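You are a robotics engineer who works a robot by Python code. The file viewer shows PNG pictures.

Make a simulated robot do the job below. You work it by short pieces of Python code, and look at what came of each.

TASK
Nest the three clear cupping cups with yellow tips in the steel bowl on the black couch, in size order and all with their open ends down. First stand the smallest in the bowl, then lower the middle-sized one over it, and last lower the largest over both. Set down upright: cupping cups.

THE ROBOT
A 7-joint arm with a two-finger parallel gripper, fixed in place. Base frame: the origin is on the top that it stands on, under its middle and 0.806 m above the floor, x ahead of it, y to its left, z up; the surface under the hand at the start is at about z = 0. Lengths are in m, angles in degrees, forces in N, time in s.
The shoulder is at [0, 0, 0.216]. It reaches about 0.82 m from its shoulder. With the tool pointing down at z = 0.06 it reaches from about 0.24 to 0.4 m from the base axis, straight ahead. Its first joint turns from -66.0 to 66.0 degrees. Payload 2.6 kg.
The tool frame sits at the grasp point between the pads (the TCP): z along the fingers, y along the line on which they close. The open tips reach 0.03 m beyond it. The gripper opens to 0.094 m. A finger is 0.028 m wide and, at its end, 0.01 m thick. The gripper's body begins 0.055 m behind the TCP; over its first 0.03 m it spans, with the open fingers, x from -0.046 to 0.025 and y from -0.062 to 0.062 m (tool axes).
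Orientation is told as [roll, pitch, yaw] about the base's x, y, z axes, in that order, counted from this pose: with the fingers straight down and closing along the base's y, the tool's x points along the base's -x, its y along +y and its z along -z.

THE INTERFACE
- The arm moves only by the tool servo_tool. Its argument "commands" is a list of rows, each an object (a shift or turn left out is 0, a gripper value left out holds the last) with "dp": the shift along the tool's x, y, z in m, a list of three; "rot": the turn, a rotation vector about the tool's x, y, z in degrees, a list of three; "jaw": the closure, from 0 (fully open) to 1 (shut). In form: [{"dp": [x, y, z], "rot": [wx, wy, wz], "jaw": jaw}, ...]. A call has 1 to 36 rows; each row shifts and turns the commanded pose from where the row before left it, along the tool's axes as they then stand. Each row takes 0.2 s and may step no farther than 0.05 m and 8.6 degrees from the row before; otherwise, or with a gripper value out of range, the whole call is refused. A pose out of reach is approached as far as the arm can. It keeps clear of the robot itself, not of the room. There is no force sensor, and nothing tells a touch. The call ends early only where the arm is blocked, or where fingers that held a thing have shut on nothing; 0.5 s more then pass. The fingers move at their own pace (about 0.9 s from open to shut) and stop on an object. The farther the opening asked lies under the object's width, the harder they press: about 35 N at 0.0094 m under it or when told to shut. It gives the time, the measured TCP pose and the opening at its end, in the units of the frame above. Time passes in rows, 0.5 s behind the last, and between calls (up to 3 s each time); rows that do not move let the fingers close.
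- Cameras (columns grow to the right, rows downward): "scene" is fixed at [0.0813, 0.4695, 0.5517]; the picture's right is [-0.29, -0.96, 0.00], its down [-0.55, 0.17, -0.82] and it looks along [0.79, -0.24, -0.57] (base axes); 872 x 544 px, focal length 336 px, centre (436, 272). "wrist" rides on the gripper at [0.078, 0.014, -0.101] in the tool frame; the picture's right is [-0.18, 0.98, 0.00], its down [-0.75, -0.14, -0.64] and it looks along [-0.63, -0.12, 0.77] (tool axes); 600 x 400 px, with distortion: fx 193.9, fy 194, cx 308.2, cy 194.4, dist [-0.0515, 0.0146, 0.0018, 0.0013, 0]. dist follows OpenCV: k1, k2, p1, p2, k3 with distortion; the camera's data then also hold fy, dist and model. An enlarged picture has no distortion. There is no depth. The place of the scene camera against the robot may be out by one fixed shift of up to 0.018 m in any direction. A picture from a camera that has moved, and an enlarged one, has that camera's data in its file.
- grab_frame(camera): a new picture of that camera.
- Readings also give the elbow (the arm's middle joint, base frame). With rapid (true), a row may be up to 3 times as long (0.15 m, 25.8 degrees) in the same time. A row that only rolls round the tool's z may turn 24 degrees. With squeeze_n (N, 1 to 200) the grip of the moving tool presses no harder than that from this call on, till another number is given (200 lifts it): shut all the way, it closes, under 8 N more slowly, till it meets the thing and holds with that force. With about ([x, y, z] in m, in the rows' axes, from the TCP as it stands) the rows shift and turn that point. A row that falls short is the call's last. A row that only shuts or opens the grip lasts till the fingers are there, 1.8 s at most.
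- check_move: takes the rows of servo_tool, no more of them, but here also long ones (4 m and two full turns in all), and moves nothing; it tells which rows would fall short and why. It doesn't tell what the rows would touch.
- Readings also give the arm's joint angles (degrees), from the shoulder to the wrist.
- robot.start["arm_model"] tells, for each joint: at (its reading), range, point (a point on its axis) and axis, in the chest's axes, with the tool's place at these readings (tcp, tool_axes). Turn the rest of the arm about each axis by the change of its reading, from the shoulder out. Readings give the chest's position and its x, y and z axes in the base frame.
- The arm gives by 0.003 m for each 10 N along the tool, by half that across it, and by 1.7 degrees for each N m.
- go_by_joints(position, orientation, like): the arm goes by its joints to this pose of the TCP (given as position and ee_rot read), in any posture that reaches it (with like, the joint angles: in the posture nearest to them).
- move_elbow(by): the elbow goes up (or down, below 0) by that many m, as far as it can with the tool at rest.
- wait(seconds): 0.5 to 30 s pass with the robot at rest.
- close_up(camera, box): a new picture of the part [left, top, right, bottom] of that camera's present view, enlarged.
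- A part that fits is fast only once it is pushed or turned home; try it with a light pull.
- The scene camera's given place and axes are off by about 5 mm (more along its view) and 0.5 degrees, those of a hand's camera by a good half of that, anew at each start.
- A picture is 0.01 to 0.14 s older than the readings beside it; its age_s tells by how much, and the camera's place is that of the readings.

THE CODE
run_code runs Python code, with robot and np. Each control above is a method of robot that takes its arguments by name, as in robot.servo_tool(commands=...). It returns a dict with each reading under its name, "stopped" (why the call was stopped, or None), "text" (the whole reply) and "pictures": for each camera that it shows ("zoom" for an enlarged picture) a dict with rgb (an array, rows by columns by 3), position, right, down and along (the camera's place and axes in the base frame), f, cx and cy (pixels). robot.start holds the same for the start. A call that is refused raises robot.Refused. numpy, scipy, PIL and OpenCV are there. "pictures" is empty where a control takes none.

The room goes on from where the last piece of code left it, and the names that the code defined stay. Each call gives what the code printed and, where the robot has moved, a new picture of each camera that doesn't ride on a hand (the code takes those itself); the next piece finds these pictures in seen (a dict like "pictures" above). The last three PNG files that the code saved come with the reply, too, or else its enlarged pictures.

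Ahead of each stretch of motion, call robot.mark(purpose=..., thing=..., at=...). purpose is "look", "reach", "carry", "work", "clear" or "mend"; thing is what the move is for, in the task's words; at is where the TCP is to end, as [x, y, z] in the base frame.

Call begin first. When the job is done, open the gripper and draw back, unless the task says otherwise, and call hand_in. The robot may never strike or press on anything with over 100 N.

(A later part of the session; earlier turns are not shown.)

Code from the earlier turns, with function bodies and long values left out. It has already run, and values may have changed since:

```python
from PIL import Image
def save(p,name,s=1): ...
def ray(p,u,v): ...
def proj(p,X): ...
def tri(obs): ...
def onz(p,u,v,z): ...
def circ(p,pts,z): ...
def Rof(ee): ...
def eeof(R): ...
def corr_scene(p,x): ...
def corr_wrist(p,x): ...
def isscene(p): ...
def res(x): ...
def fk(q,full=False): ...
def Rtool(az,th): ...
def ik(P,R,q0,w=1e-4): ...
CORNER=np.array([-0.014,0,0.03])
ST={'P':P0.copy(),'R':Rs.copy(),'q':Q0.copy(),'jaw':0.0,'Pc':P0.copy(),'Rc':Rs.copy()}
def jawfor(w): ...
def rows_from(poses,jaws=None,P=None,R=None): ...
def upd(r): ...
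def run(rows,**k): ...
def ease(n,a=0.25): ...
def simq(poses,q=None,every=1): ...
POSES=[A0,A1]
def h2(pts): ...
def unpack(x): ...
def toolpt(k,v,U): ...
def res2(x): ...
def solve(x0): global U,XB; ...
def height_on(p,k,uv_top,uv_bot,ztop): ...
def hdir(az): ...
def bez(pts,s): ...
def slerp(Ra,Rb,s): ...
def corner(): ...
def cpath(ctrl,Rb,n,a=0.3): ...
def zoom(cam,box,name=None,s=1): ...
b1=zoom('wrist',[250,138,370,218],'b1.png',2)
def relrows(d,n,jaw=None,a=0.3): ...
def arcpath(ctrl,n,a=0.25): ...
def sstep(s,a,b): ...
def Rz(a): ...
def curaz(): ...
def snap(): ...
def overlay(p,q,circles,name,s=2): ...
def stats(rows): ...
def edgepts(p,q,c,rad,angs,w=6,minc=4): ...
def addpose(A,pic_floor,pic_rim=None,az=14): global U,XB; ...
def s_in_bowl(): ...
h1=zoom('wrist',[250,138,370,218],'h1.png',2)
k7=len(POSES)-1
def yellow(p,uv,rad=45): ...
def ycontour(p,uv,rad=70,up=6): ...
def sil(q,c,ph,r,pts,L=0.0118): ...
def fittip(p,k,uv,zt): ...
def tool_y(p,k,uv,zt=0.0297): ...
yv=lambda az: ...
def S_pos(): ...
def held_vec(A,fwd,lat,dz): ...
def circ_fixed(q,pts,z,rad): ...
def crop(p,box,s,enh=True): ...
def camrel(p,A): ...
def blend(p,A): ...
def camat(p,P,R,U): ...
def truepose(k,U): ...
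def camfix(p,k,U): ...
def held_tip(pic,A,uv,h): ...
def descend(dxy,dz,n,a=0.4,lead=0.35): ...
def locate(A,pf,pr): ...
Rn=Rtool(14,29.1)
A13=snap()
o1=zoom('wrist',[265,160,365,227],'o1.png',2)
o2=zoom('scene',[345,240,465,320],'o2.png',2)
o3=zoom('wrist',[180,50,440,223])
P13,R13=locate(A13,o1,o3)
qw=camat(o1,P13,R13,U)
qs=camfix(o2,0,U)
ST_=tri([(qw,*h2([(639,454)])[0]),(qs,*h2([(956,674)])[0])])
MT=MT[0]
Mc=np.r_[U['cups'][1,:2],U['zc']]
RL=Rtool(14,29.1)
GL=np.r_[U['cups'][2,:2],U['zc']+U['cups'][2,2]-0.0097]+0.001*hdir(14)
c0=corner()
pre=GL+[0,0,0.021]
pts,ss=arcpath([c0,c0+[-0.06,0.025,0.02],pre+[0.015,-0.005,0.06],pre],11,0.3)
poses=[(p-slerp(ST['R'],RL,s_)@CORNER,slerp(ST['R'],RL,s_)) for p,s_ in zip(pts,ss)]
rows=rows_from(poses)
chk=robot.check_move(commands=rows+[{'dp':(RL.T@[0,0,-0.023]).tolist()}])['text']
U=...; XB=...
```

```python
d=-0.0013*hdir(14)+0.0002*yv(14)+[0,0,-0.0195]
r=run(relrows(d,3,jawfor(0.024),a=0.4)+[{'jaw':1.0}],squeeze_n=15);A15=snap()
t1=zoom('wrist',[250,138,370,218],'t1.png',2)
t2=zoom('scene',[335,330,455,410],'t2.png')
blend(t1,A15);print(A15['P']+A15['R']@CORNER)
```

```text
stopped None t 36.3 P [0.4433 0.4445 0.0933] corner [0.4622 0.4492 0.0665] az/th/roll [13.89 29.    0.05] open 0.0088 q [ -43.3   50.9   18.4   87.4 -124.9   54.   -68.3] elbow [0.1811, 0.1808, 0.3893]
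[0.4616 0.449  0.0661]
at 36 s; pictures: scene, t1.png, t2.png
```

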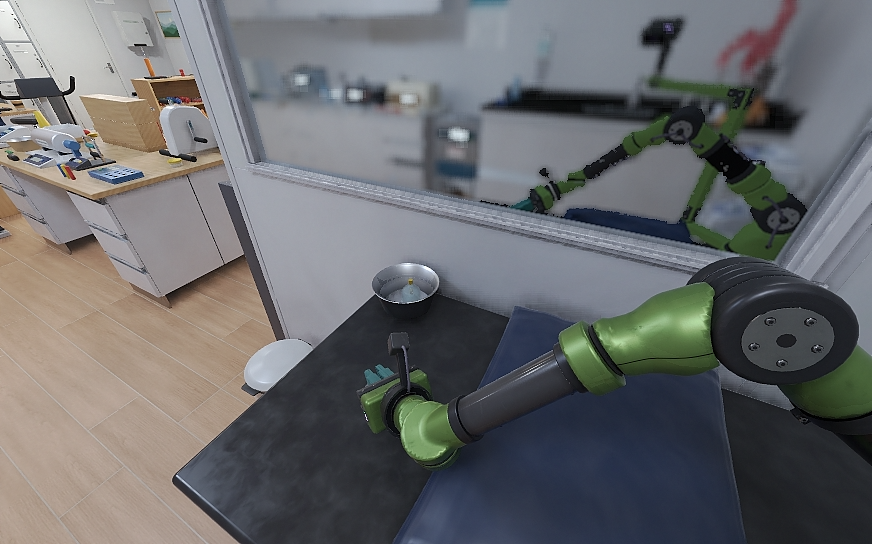

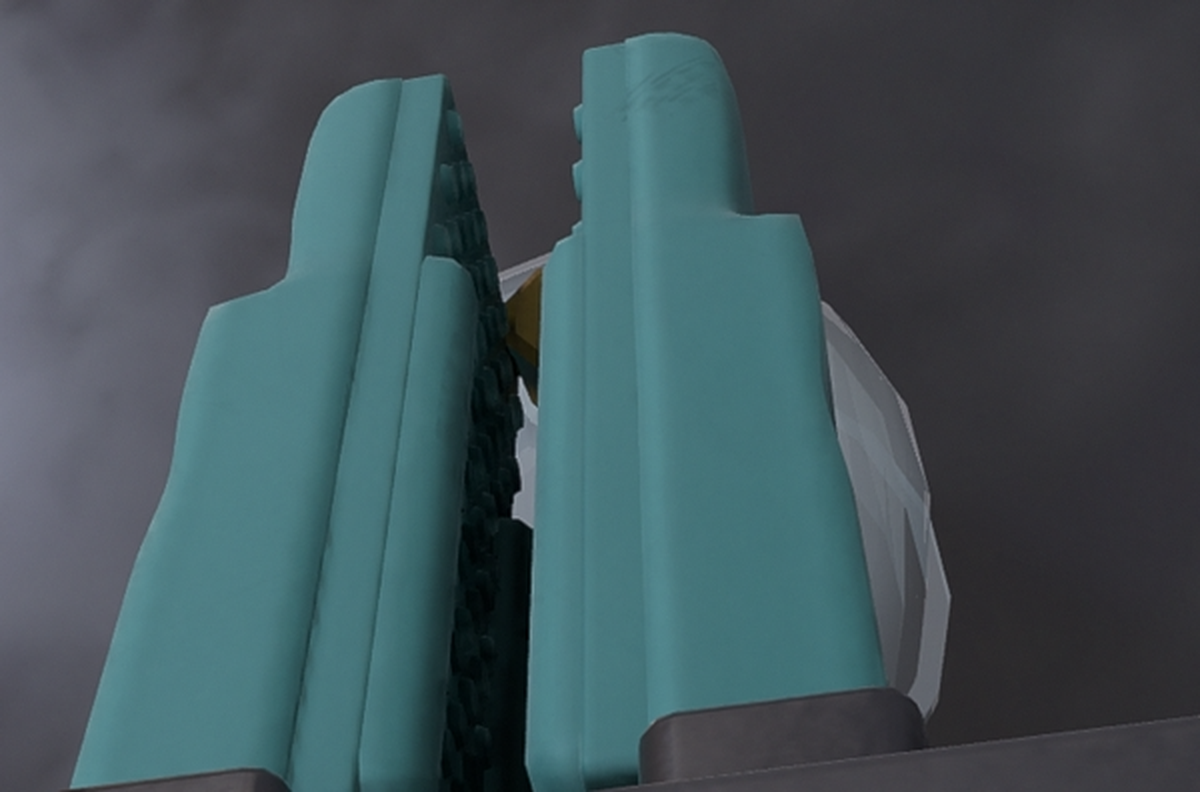

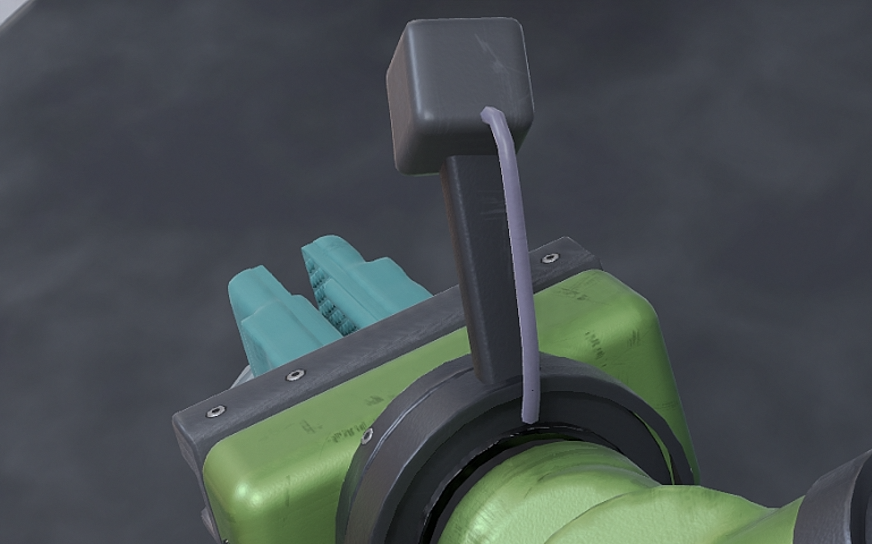

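```python
g15=A15['P']+A15['R']@CORNER;tL=held_tip(t1,A15,(508,321),U['zc']+U['cups'][2,2]-0.001-g15[2]);print(tL)
vL=held_vec(A15,tL[0]-0.0004,tL[1]+0.0046,U['zc']-g15[2])
T=np.r_[MT[:2],0]-(tL[0]-0.0004)*hdir(14)-(tL[1]+0.0046)*yv(14)
c0=corner();off=c0-g15
pts,ss=arcpath([c0,c0+[0,0,0.10],c0+[0.02,-0.01,0.14],T+off+[-0.04,0.02,0.205],T+off+[0,0,0.215],T+off+[0,0,0.163]],17)
poses=[(p-ST['R']@CORNER,ST['R']) for p in pts]
rows=rows_from(poses);print(stats(rows));print(np.c_[np.linalg.norm(pts[:,:2]-MT[:2],axis=1),pts[:,2]-0.0663][-8:])
chk=robot.check_move(commands=rows+[{'dp':(ST['R'].T@[0,0,-0.06]).tolist()}])['text'];print(chk)
if 'every row is in reach' in chk:
    robot.mark(purpose='carry',thing='largest cupping cup',at=(T+[0,0,0.107]-ST['R']@CORNER).tolist())
    r=run(rows);A16=snap()
    u1=zoom('wrist',[250,138,370,218],'u1.png',2)
    u2=zoom('scene',[345,240,465,320],'u2.png',2)
    u3=zoom('wrist',[180,50,440,223])
    P16,R16=locate(A16,u1,u3);print('L rim',P16+R16@vL,'M tip',MT)
```

```text
[ 0.0001 -0.0044]
(17, np.float64(0.0297), np.float64(0.0))
[[0.1242 0.1323]
 [0.0946 0.1345]
 [0.0649 0.1348]
 [0.0353 0.1319]
 [0.0123 0.1241]
 [0.0016 0.1109]
 [0.0009 0.1006]
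 [0.001  0.0971]]
every row is in reach
stopped None t 40.0 P [0.6969 0.3236 0.1911] corner [0.7158 0.3283 0.1643] az/th/roll [13.89 29.    0.05] open 0.0088 q [ -18.4   65.6   29.5   39.4  -81.8   32.8 -134.1] elbow [0.2702, 0.1046, 0.3231]
locate [14, 17, 32] [ 0.0006 -0.0004  0.0004  0.0006 -0.0007 -0.0002] 0.3
L rim [0.716  0.3274 0.0982] M tip [0.7164 0.3278 0.0848]
at 40 s; pictures: scene, u1.png, u2.png
```

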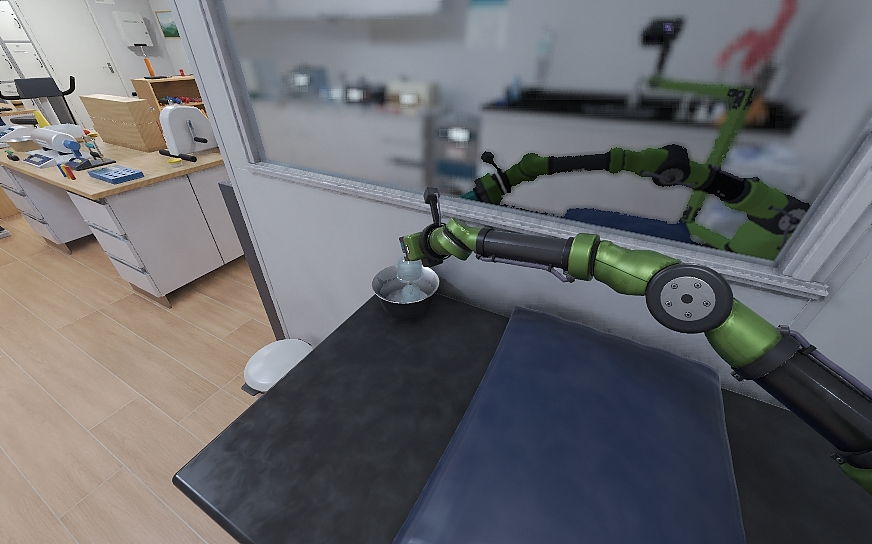

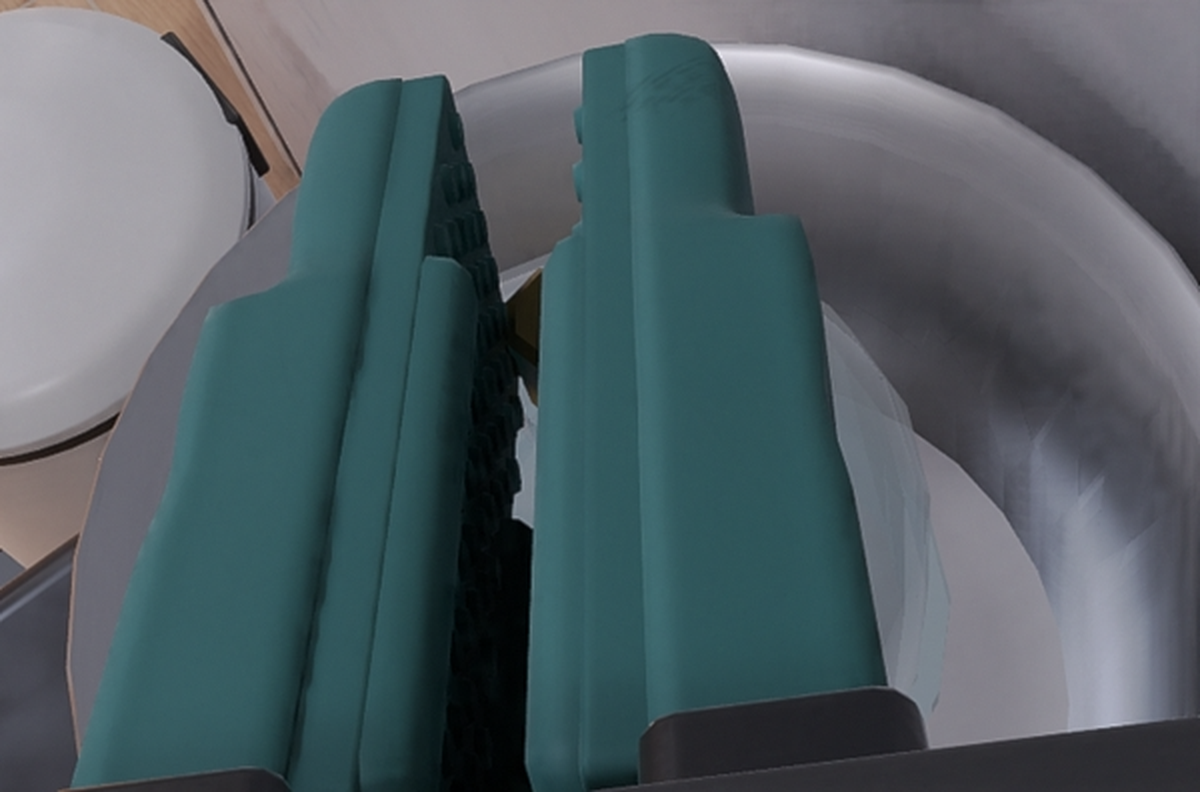

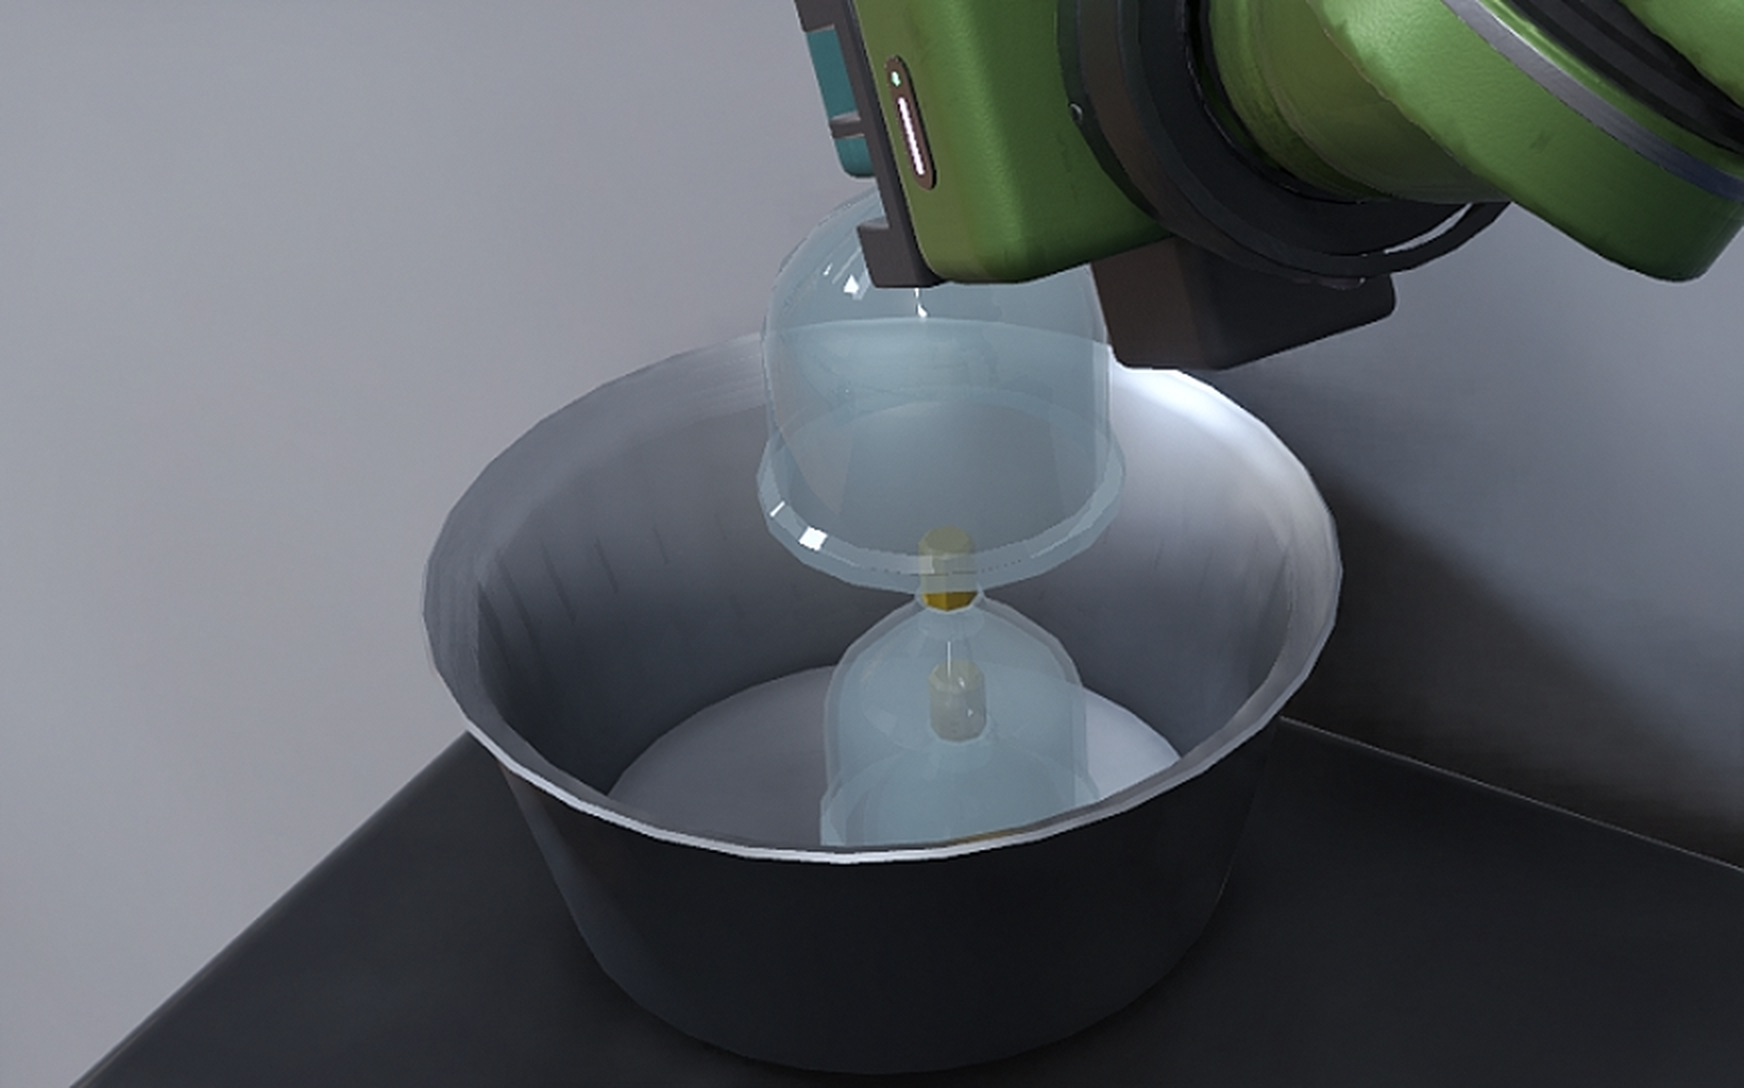

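```python
lp=h2([(757,490),(768,528),(802,562),(860,585),(930,593),(1000,585),(1062,562),(1110,524),(1127,485)]);print('scene',circ_fixed(camfix(u2,0,U),lp,0.0982,U['cups'][2,3]))
r=run(descend([0.0,0.0002],0.0410-0.0982,8,a=0.45));A17=snap()
v1_=zoom('wrist',[250,138,370,218],'v1.png',2)
v2_=zoom('scene',[345,240,465,320],'v2.png',2)
v3_=zoom('wrist',[180,50,440,223])
P17,R17=locate(A17,v1_,v3_);print('L rim',P17+R17@vL,'M tip',MT)
```

```text
scene [0.7147 0.3285]
stopped None t 41.8 P [0.6979 0.325  0.1357] corner [0.7168 0.3297 0.1089] az/th/roll [14. 29.  0.] open 0.0088 q [ -19.    69.3   26.1   42.2  -90.5   27.8 -119.9] elbow [0.28, 0.1091, 0.3041]
locate [18, 19, 45] [-0.0001 -0.0008 -0.     -0.0013 -0.0001 -0.0002] 0.21
L rim [0.7165 0.3283 0.0419] M tip [0.7164 0.3278 0.0848]
at 42 s; pictures: scene, v1.png, v2.png
```

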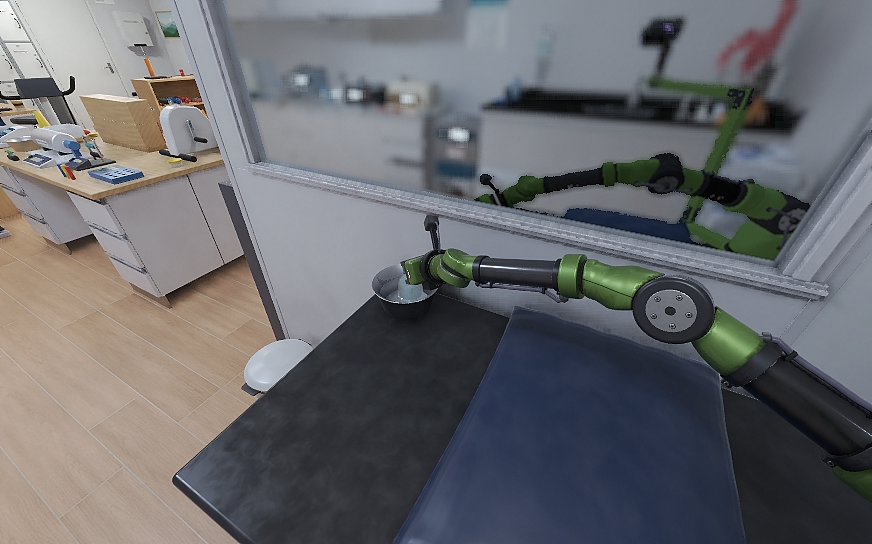

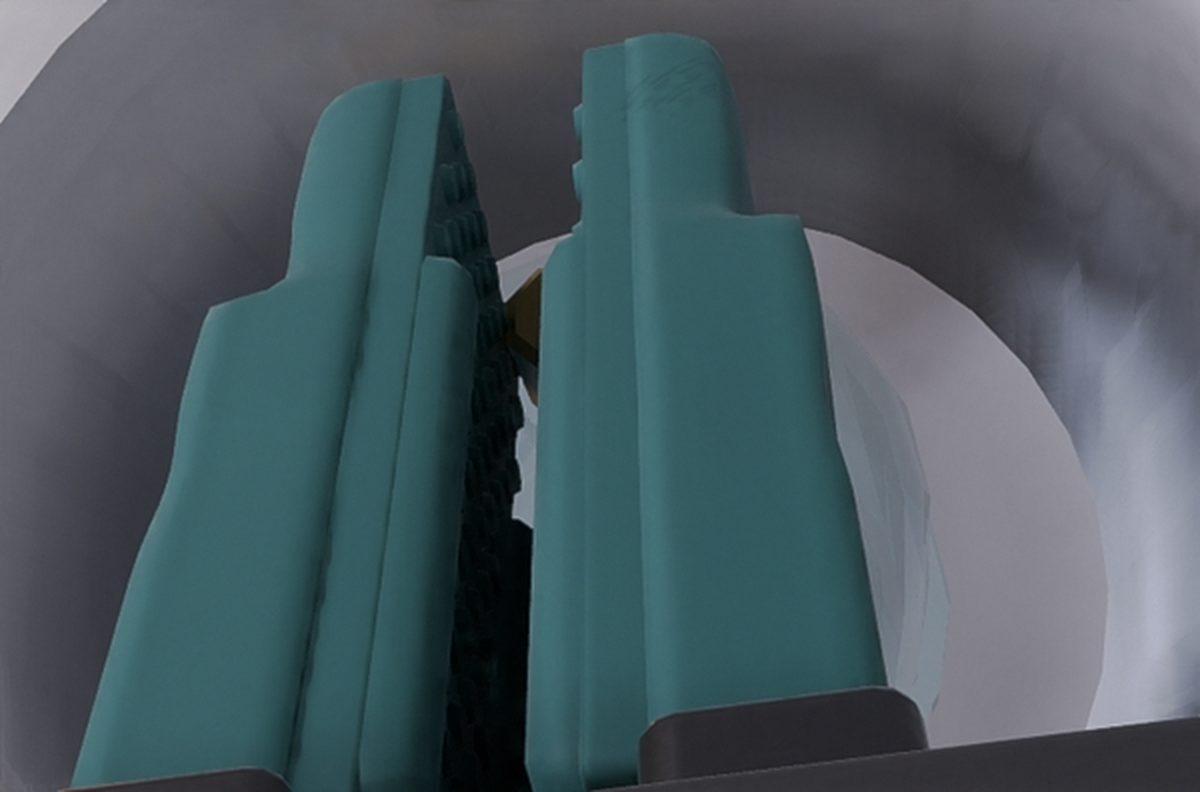

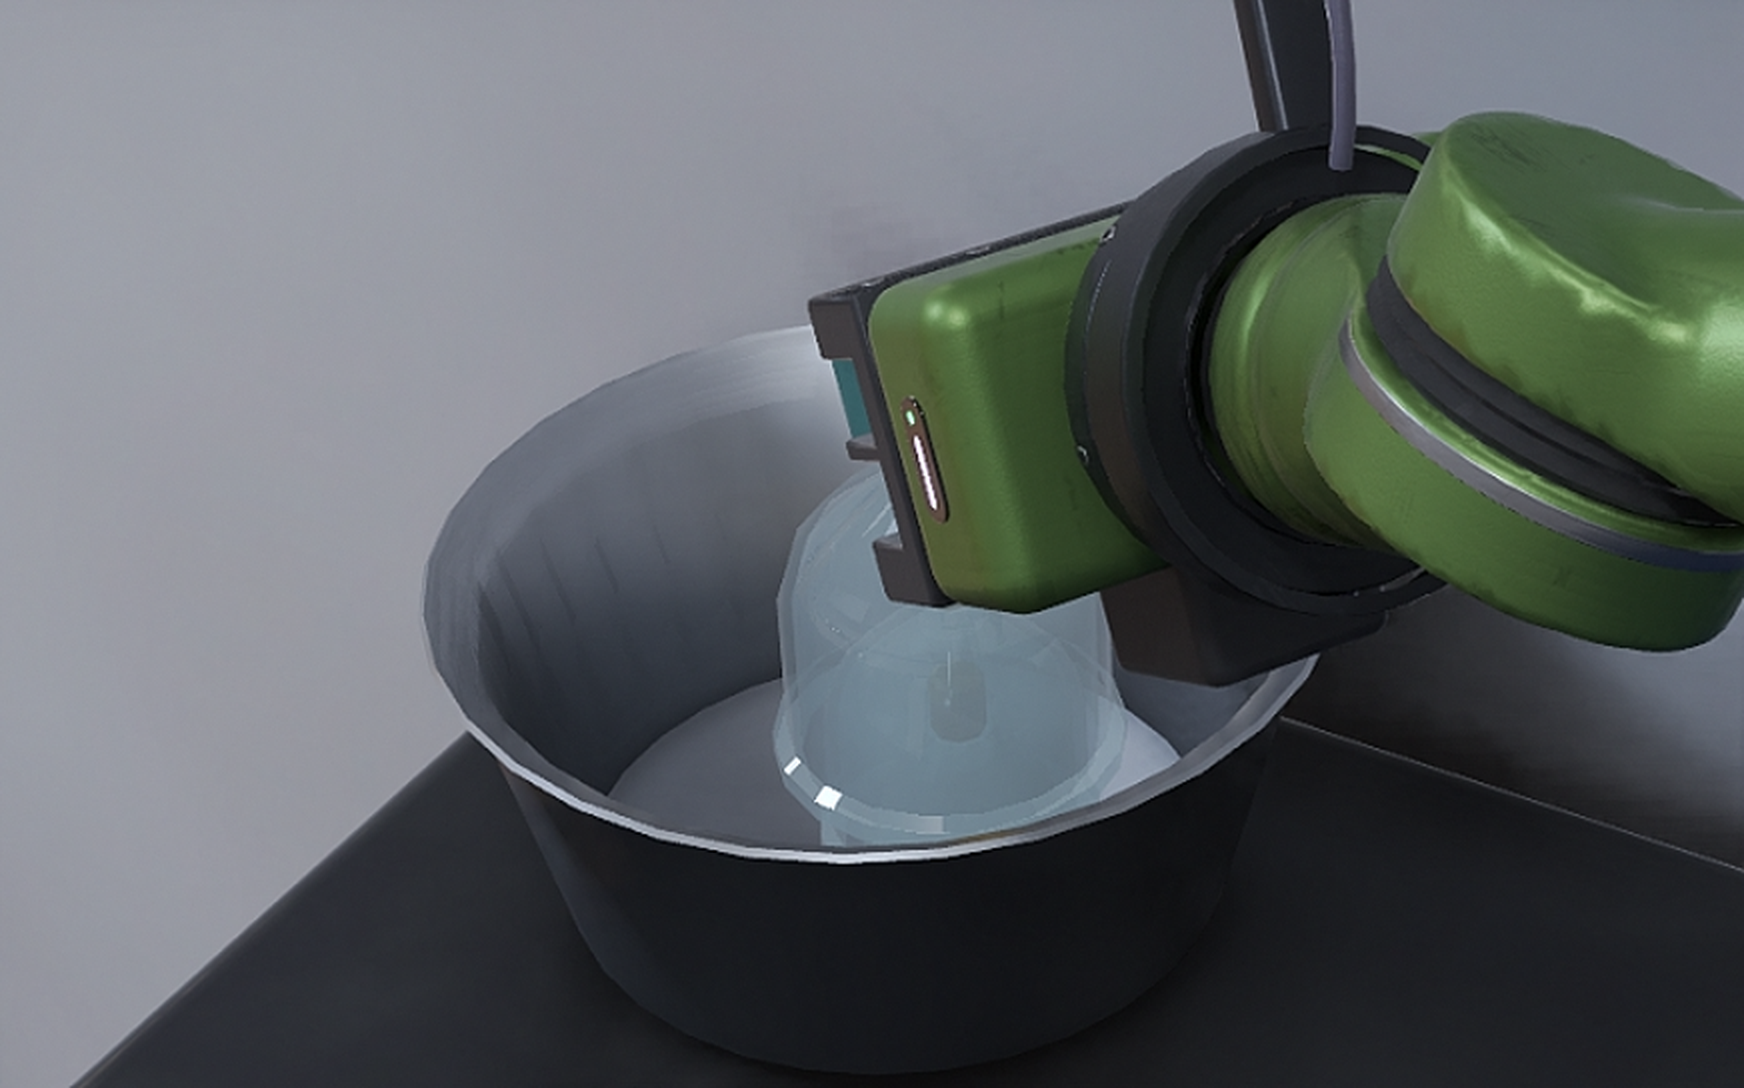

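```python
r=run([{'dp':(ST['R'].T@[-0.0002,-0.0004,-0.002]).tolist()},{'dp':[0,0,0]}]);A18=snap()
x1=zoom('wrist',[250,138,370,218])
x2=zoom('scene',[345,240,465,320],'x2.png')
x3=zoom('wrist',[180,50,440,223])
P18,R18=locate(A18,x1,x3);print('L rim',P18+R18@vL,'moved',P18+R18@vL-(P17+R17@vL))
Image.fromarray(np.clip((np.hstack([crop(p,(375,190,495,440),5) for p in (v2_,x2)])-40)*1.8,0,255).astype(np.uint8)).save('c.png')
```

```text
stopped None t 42.5 P [0.6977 0.3249 0.1355] corner [0.7167 0.3296 0.1088] az/th/roll [14.01 28.8  -0.05] open 0.0088 q [ -19.    69.2   25.8   42.6  -91.    27.4 -118.9] elbow [0.2773, 0.1088, 0.3037]
locate [18, 18, 44] [-0.0002 -0.0002 -0.0001 -0.0007  0.0002 -0.0001] 0.18
L rim [0.7166 0.3283 0.0419] moved [0.0001 0.0001 0.    ]
at 42 s; pictures: scene, x2.png, c.png
```

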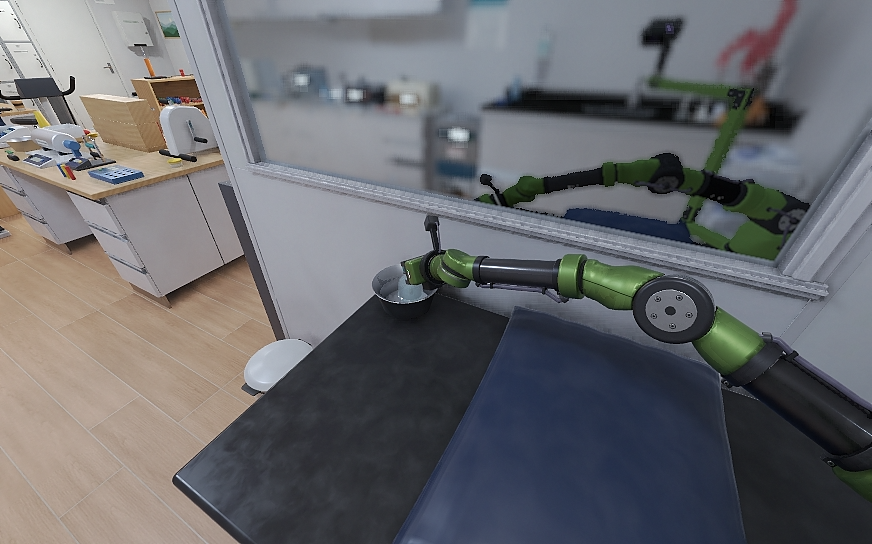

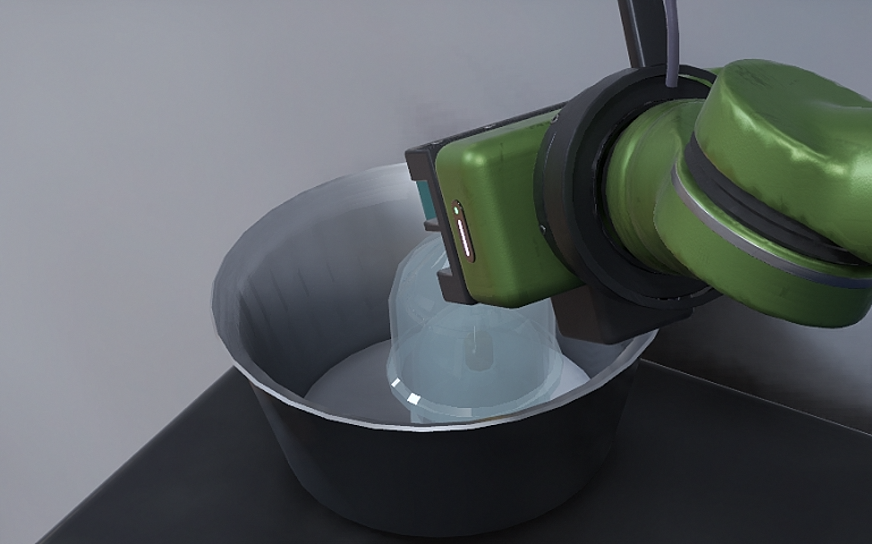

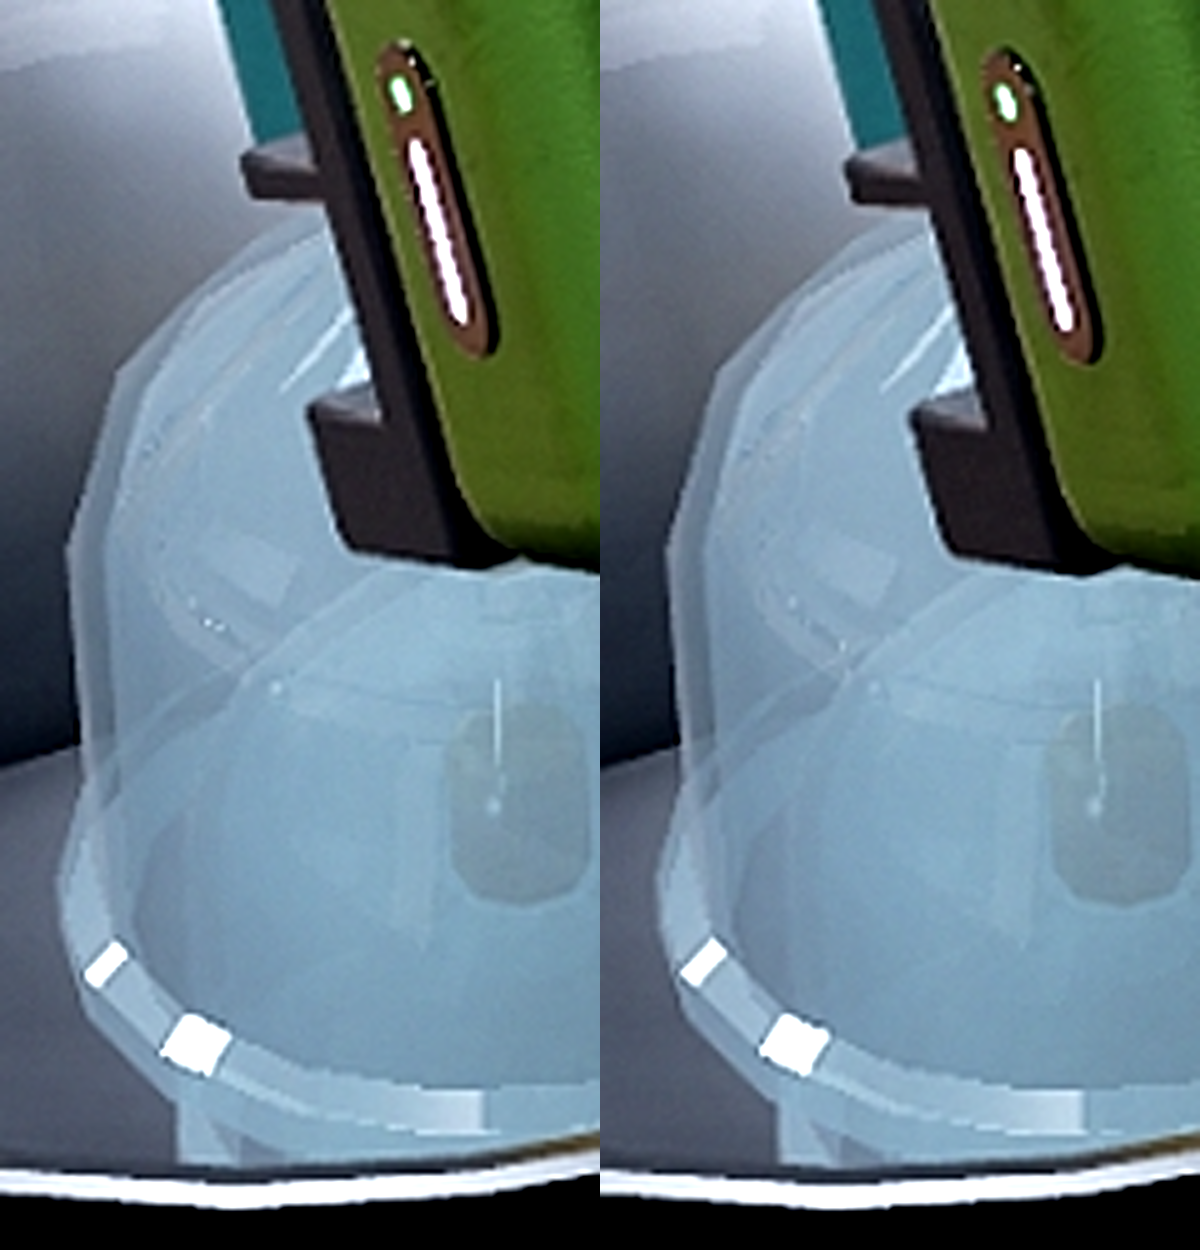

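```python
Rn=Rtool(14,29.0)
end=np.array([-0.13,-0.03,0.13])
robot.mark(purpose='clear',thing='largest cupping cup',at=(ST['P']+end).tolist())
rows=[{'dp':(Rn.T@[0,0.0002,0.0028]).tolist()},{'jaw':jawfor(0.04)}]
pts,ss=arcpath([np.zeros(3),[0,0,0.07],end],9,0.35);D=np.diff(np.vstack([np.zeros(3),pts]),axis=0)
rows+=[{'dp':(Rn.T@d).tolist(),'jaw':max(0.0,jawfor(0.04)*(1-(i+1)/5))} for i,d in enumerate(D)]
r=run(rows)
y1=zoom('scene',[345,240,465,320],'y1.png',2)
y2=zoom('wrist',[230,100,370,193],'y2.png',2)
```

```text
stopped None t 45.4 P [0.5673 0.2948 0.2654] corner [0.5862 0.2996 0.2386] az/th/roll [14.1 28.9  0. ] open 0.0941 q [ -14.4   32.    25.6   85.9  -96.2   30.  -100.6] elbow [0.1785, 0.058, 0.4665]
at 45 s; pictures: scene, y1.png, y2.png
```

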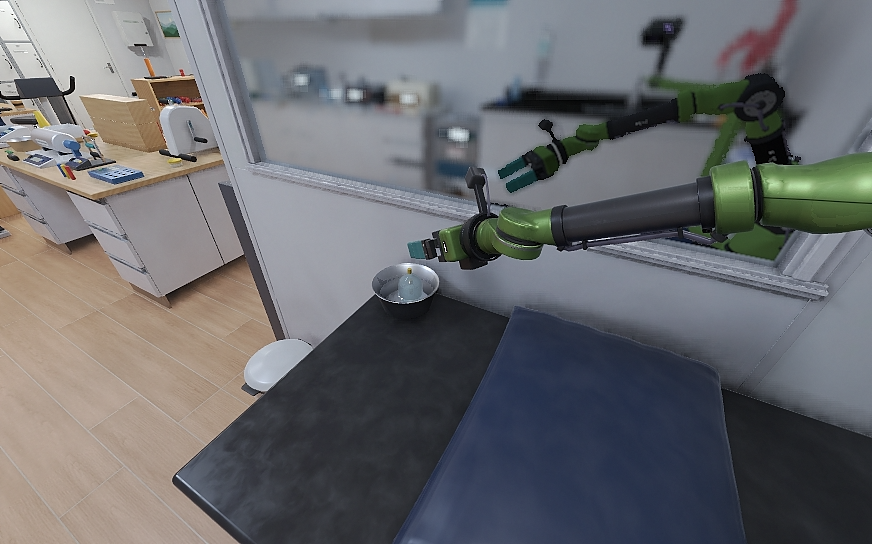

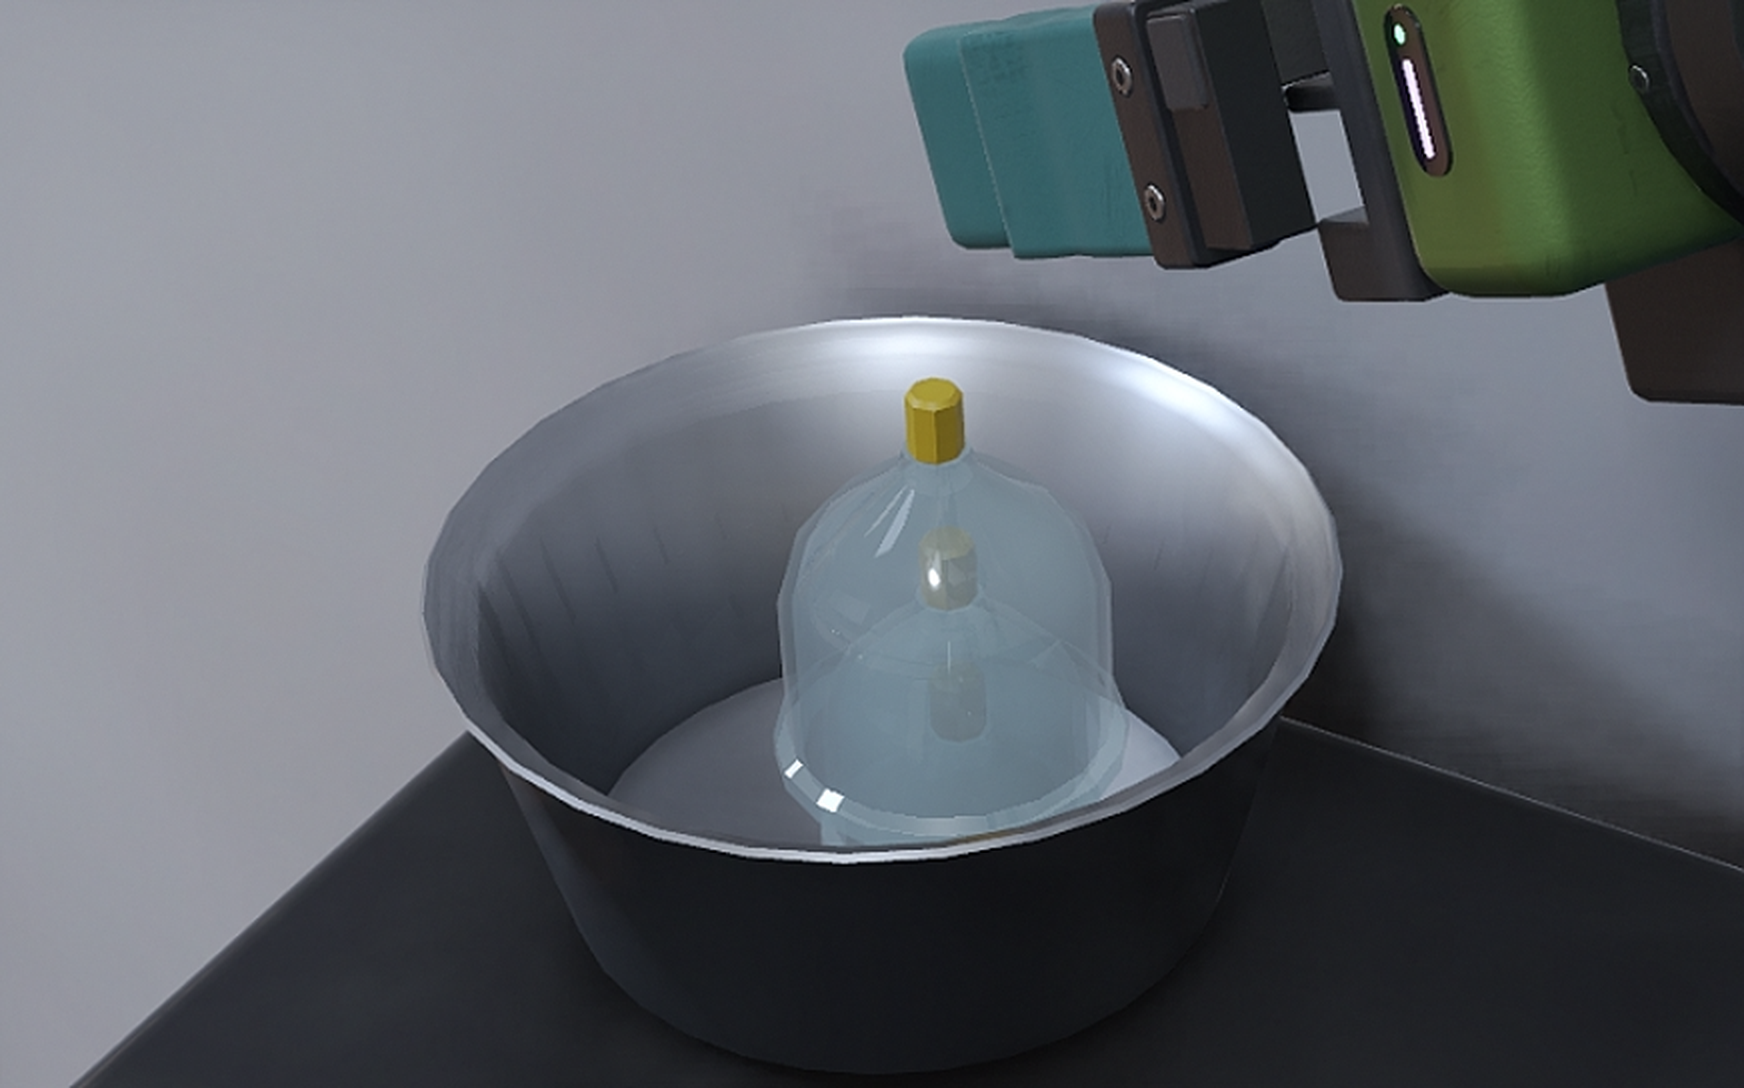

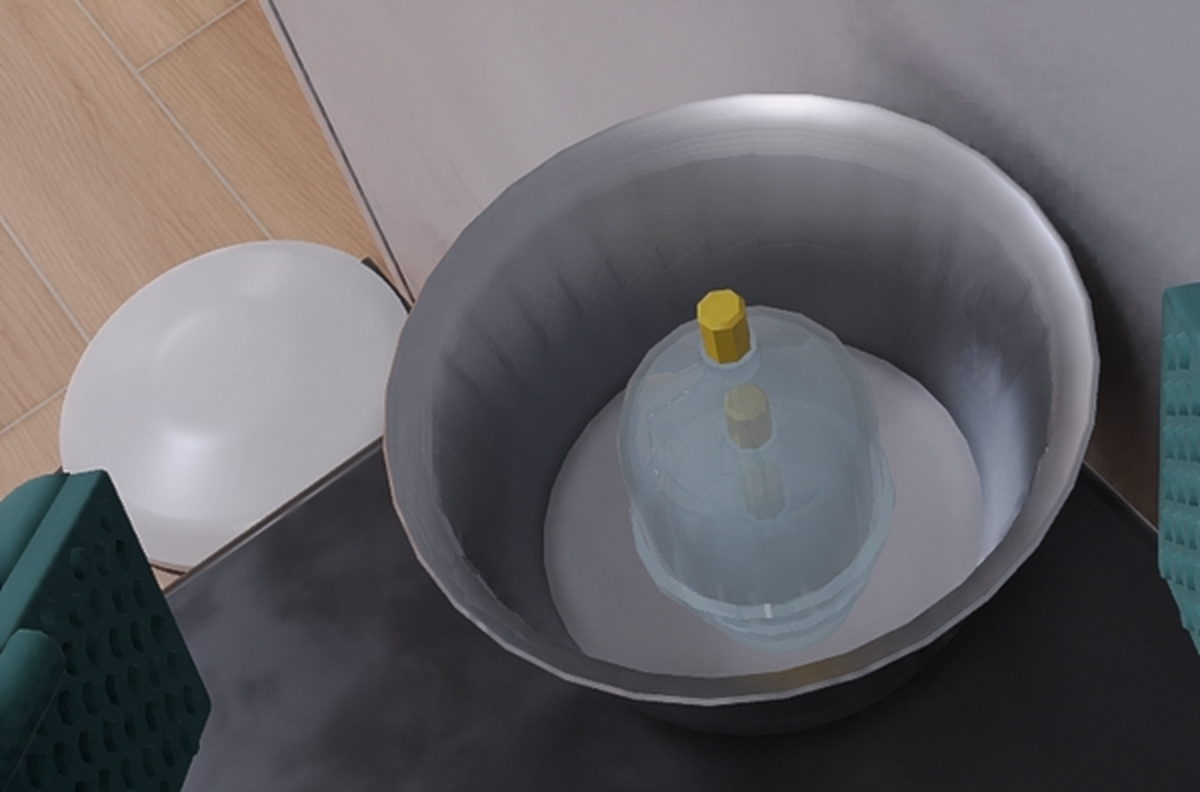

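```python
A19=snap();blend(y2,A19);qw=camat(y2,A19['P'],A19['R'],U);qs=camfix(y1,0,U)
for nm,a,b in (('L',(720,308),(934,392)),('M',(745,401),(946.5,541.5)),('S',(762,478),(956,674))): print(nm,tri([(qw,*h2([a])[0]),(qs,*h2([b])[0])])[0])
robot.wait(seconds=1.5)
y3=zoom('scene',[345,240,465,320],'y3.png')
def ycen(p):
    im=p['rgb'][180:240,440:495].astype(float);m=(im[...,0]-im[...,2])>50;v,u=np.nonzero(m);return u.mean(),v.mean()
print(ycen(y1),ycen(y3))
```

```text
L [0.7163 0.3289 0.1171]
M [0.717  0.3279 0.0846]
S [0.7159 0.3273 0.0556]
(np.float64(26.14811229428848), np.float64(29.77347531461762)) (np.float64(26.133009708737863), np.float64(29.79126213592233))
at 47 s; pictures: scene, y3.png
```

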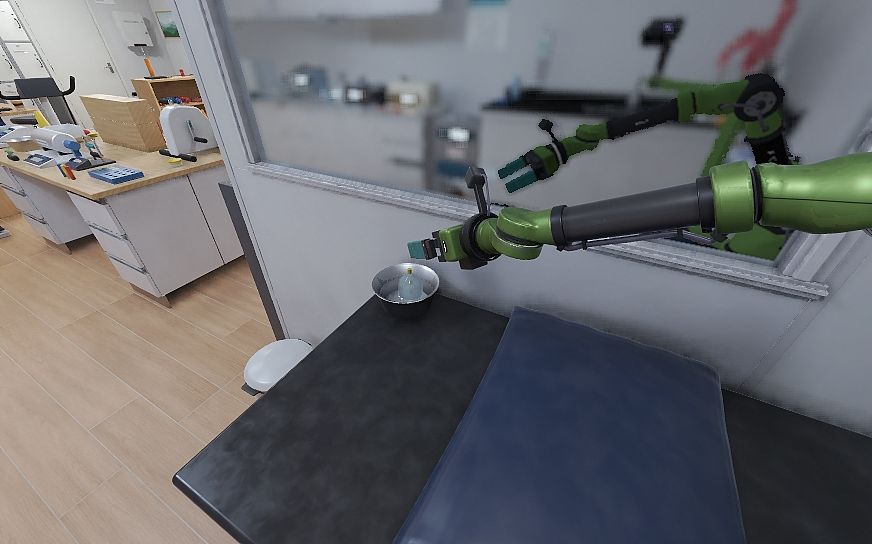

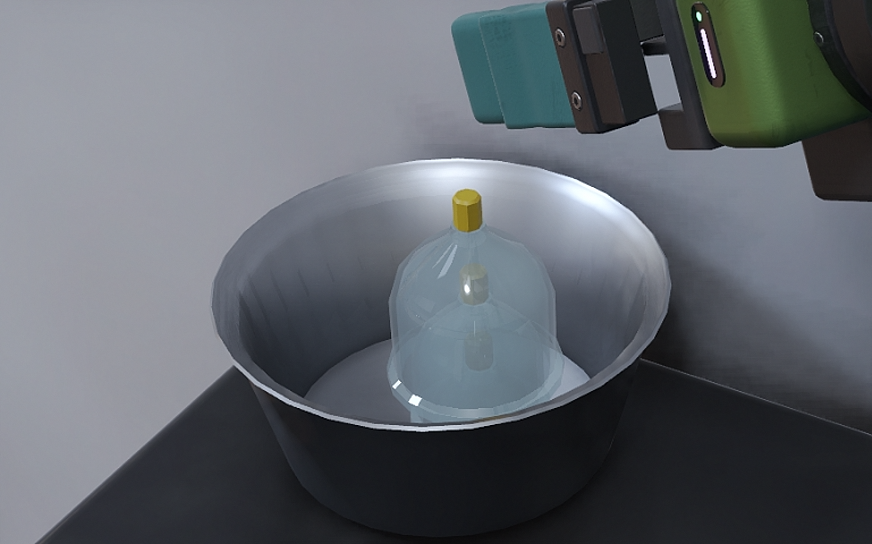

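Request:
hand_in()

```text
Handed in.
```

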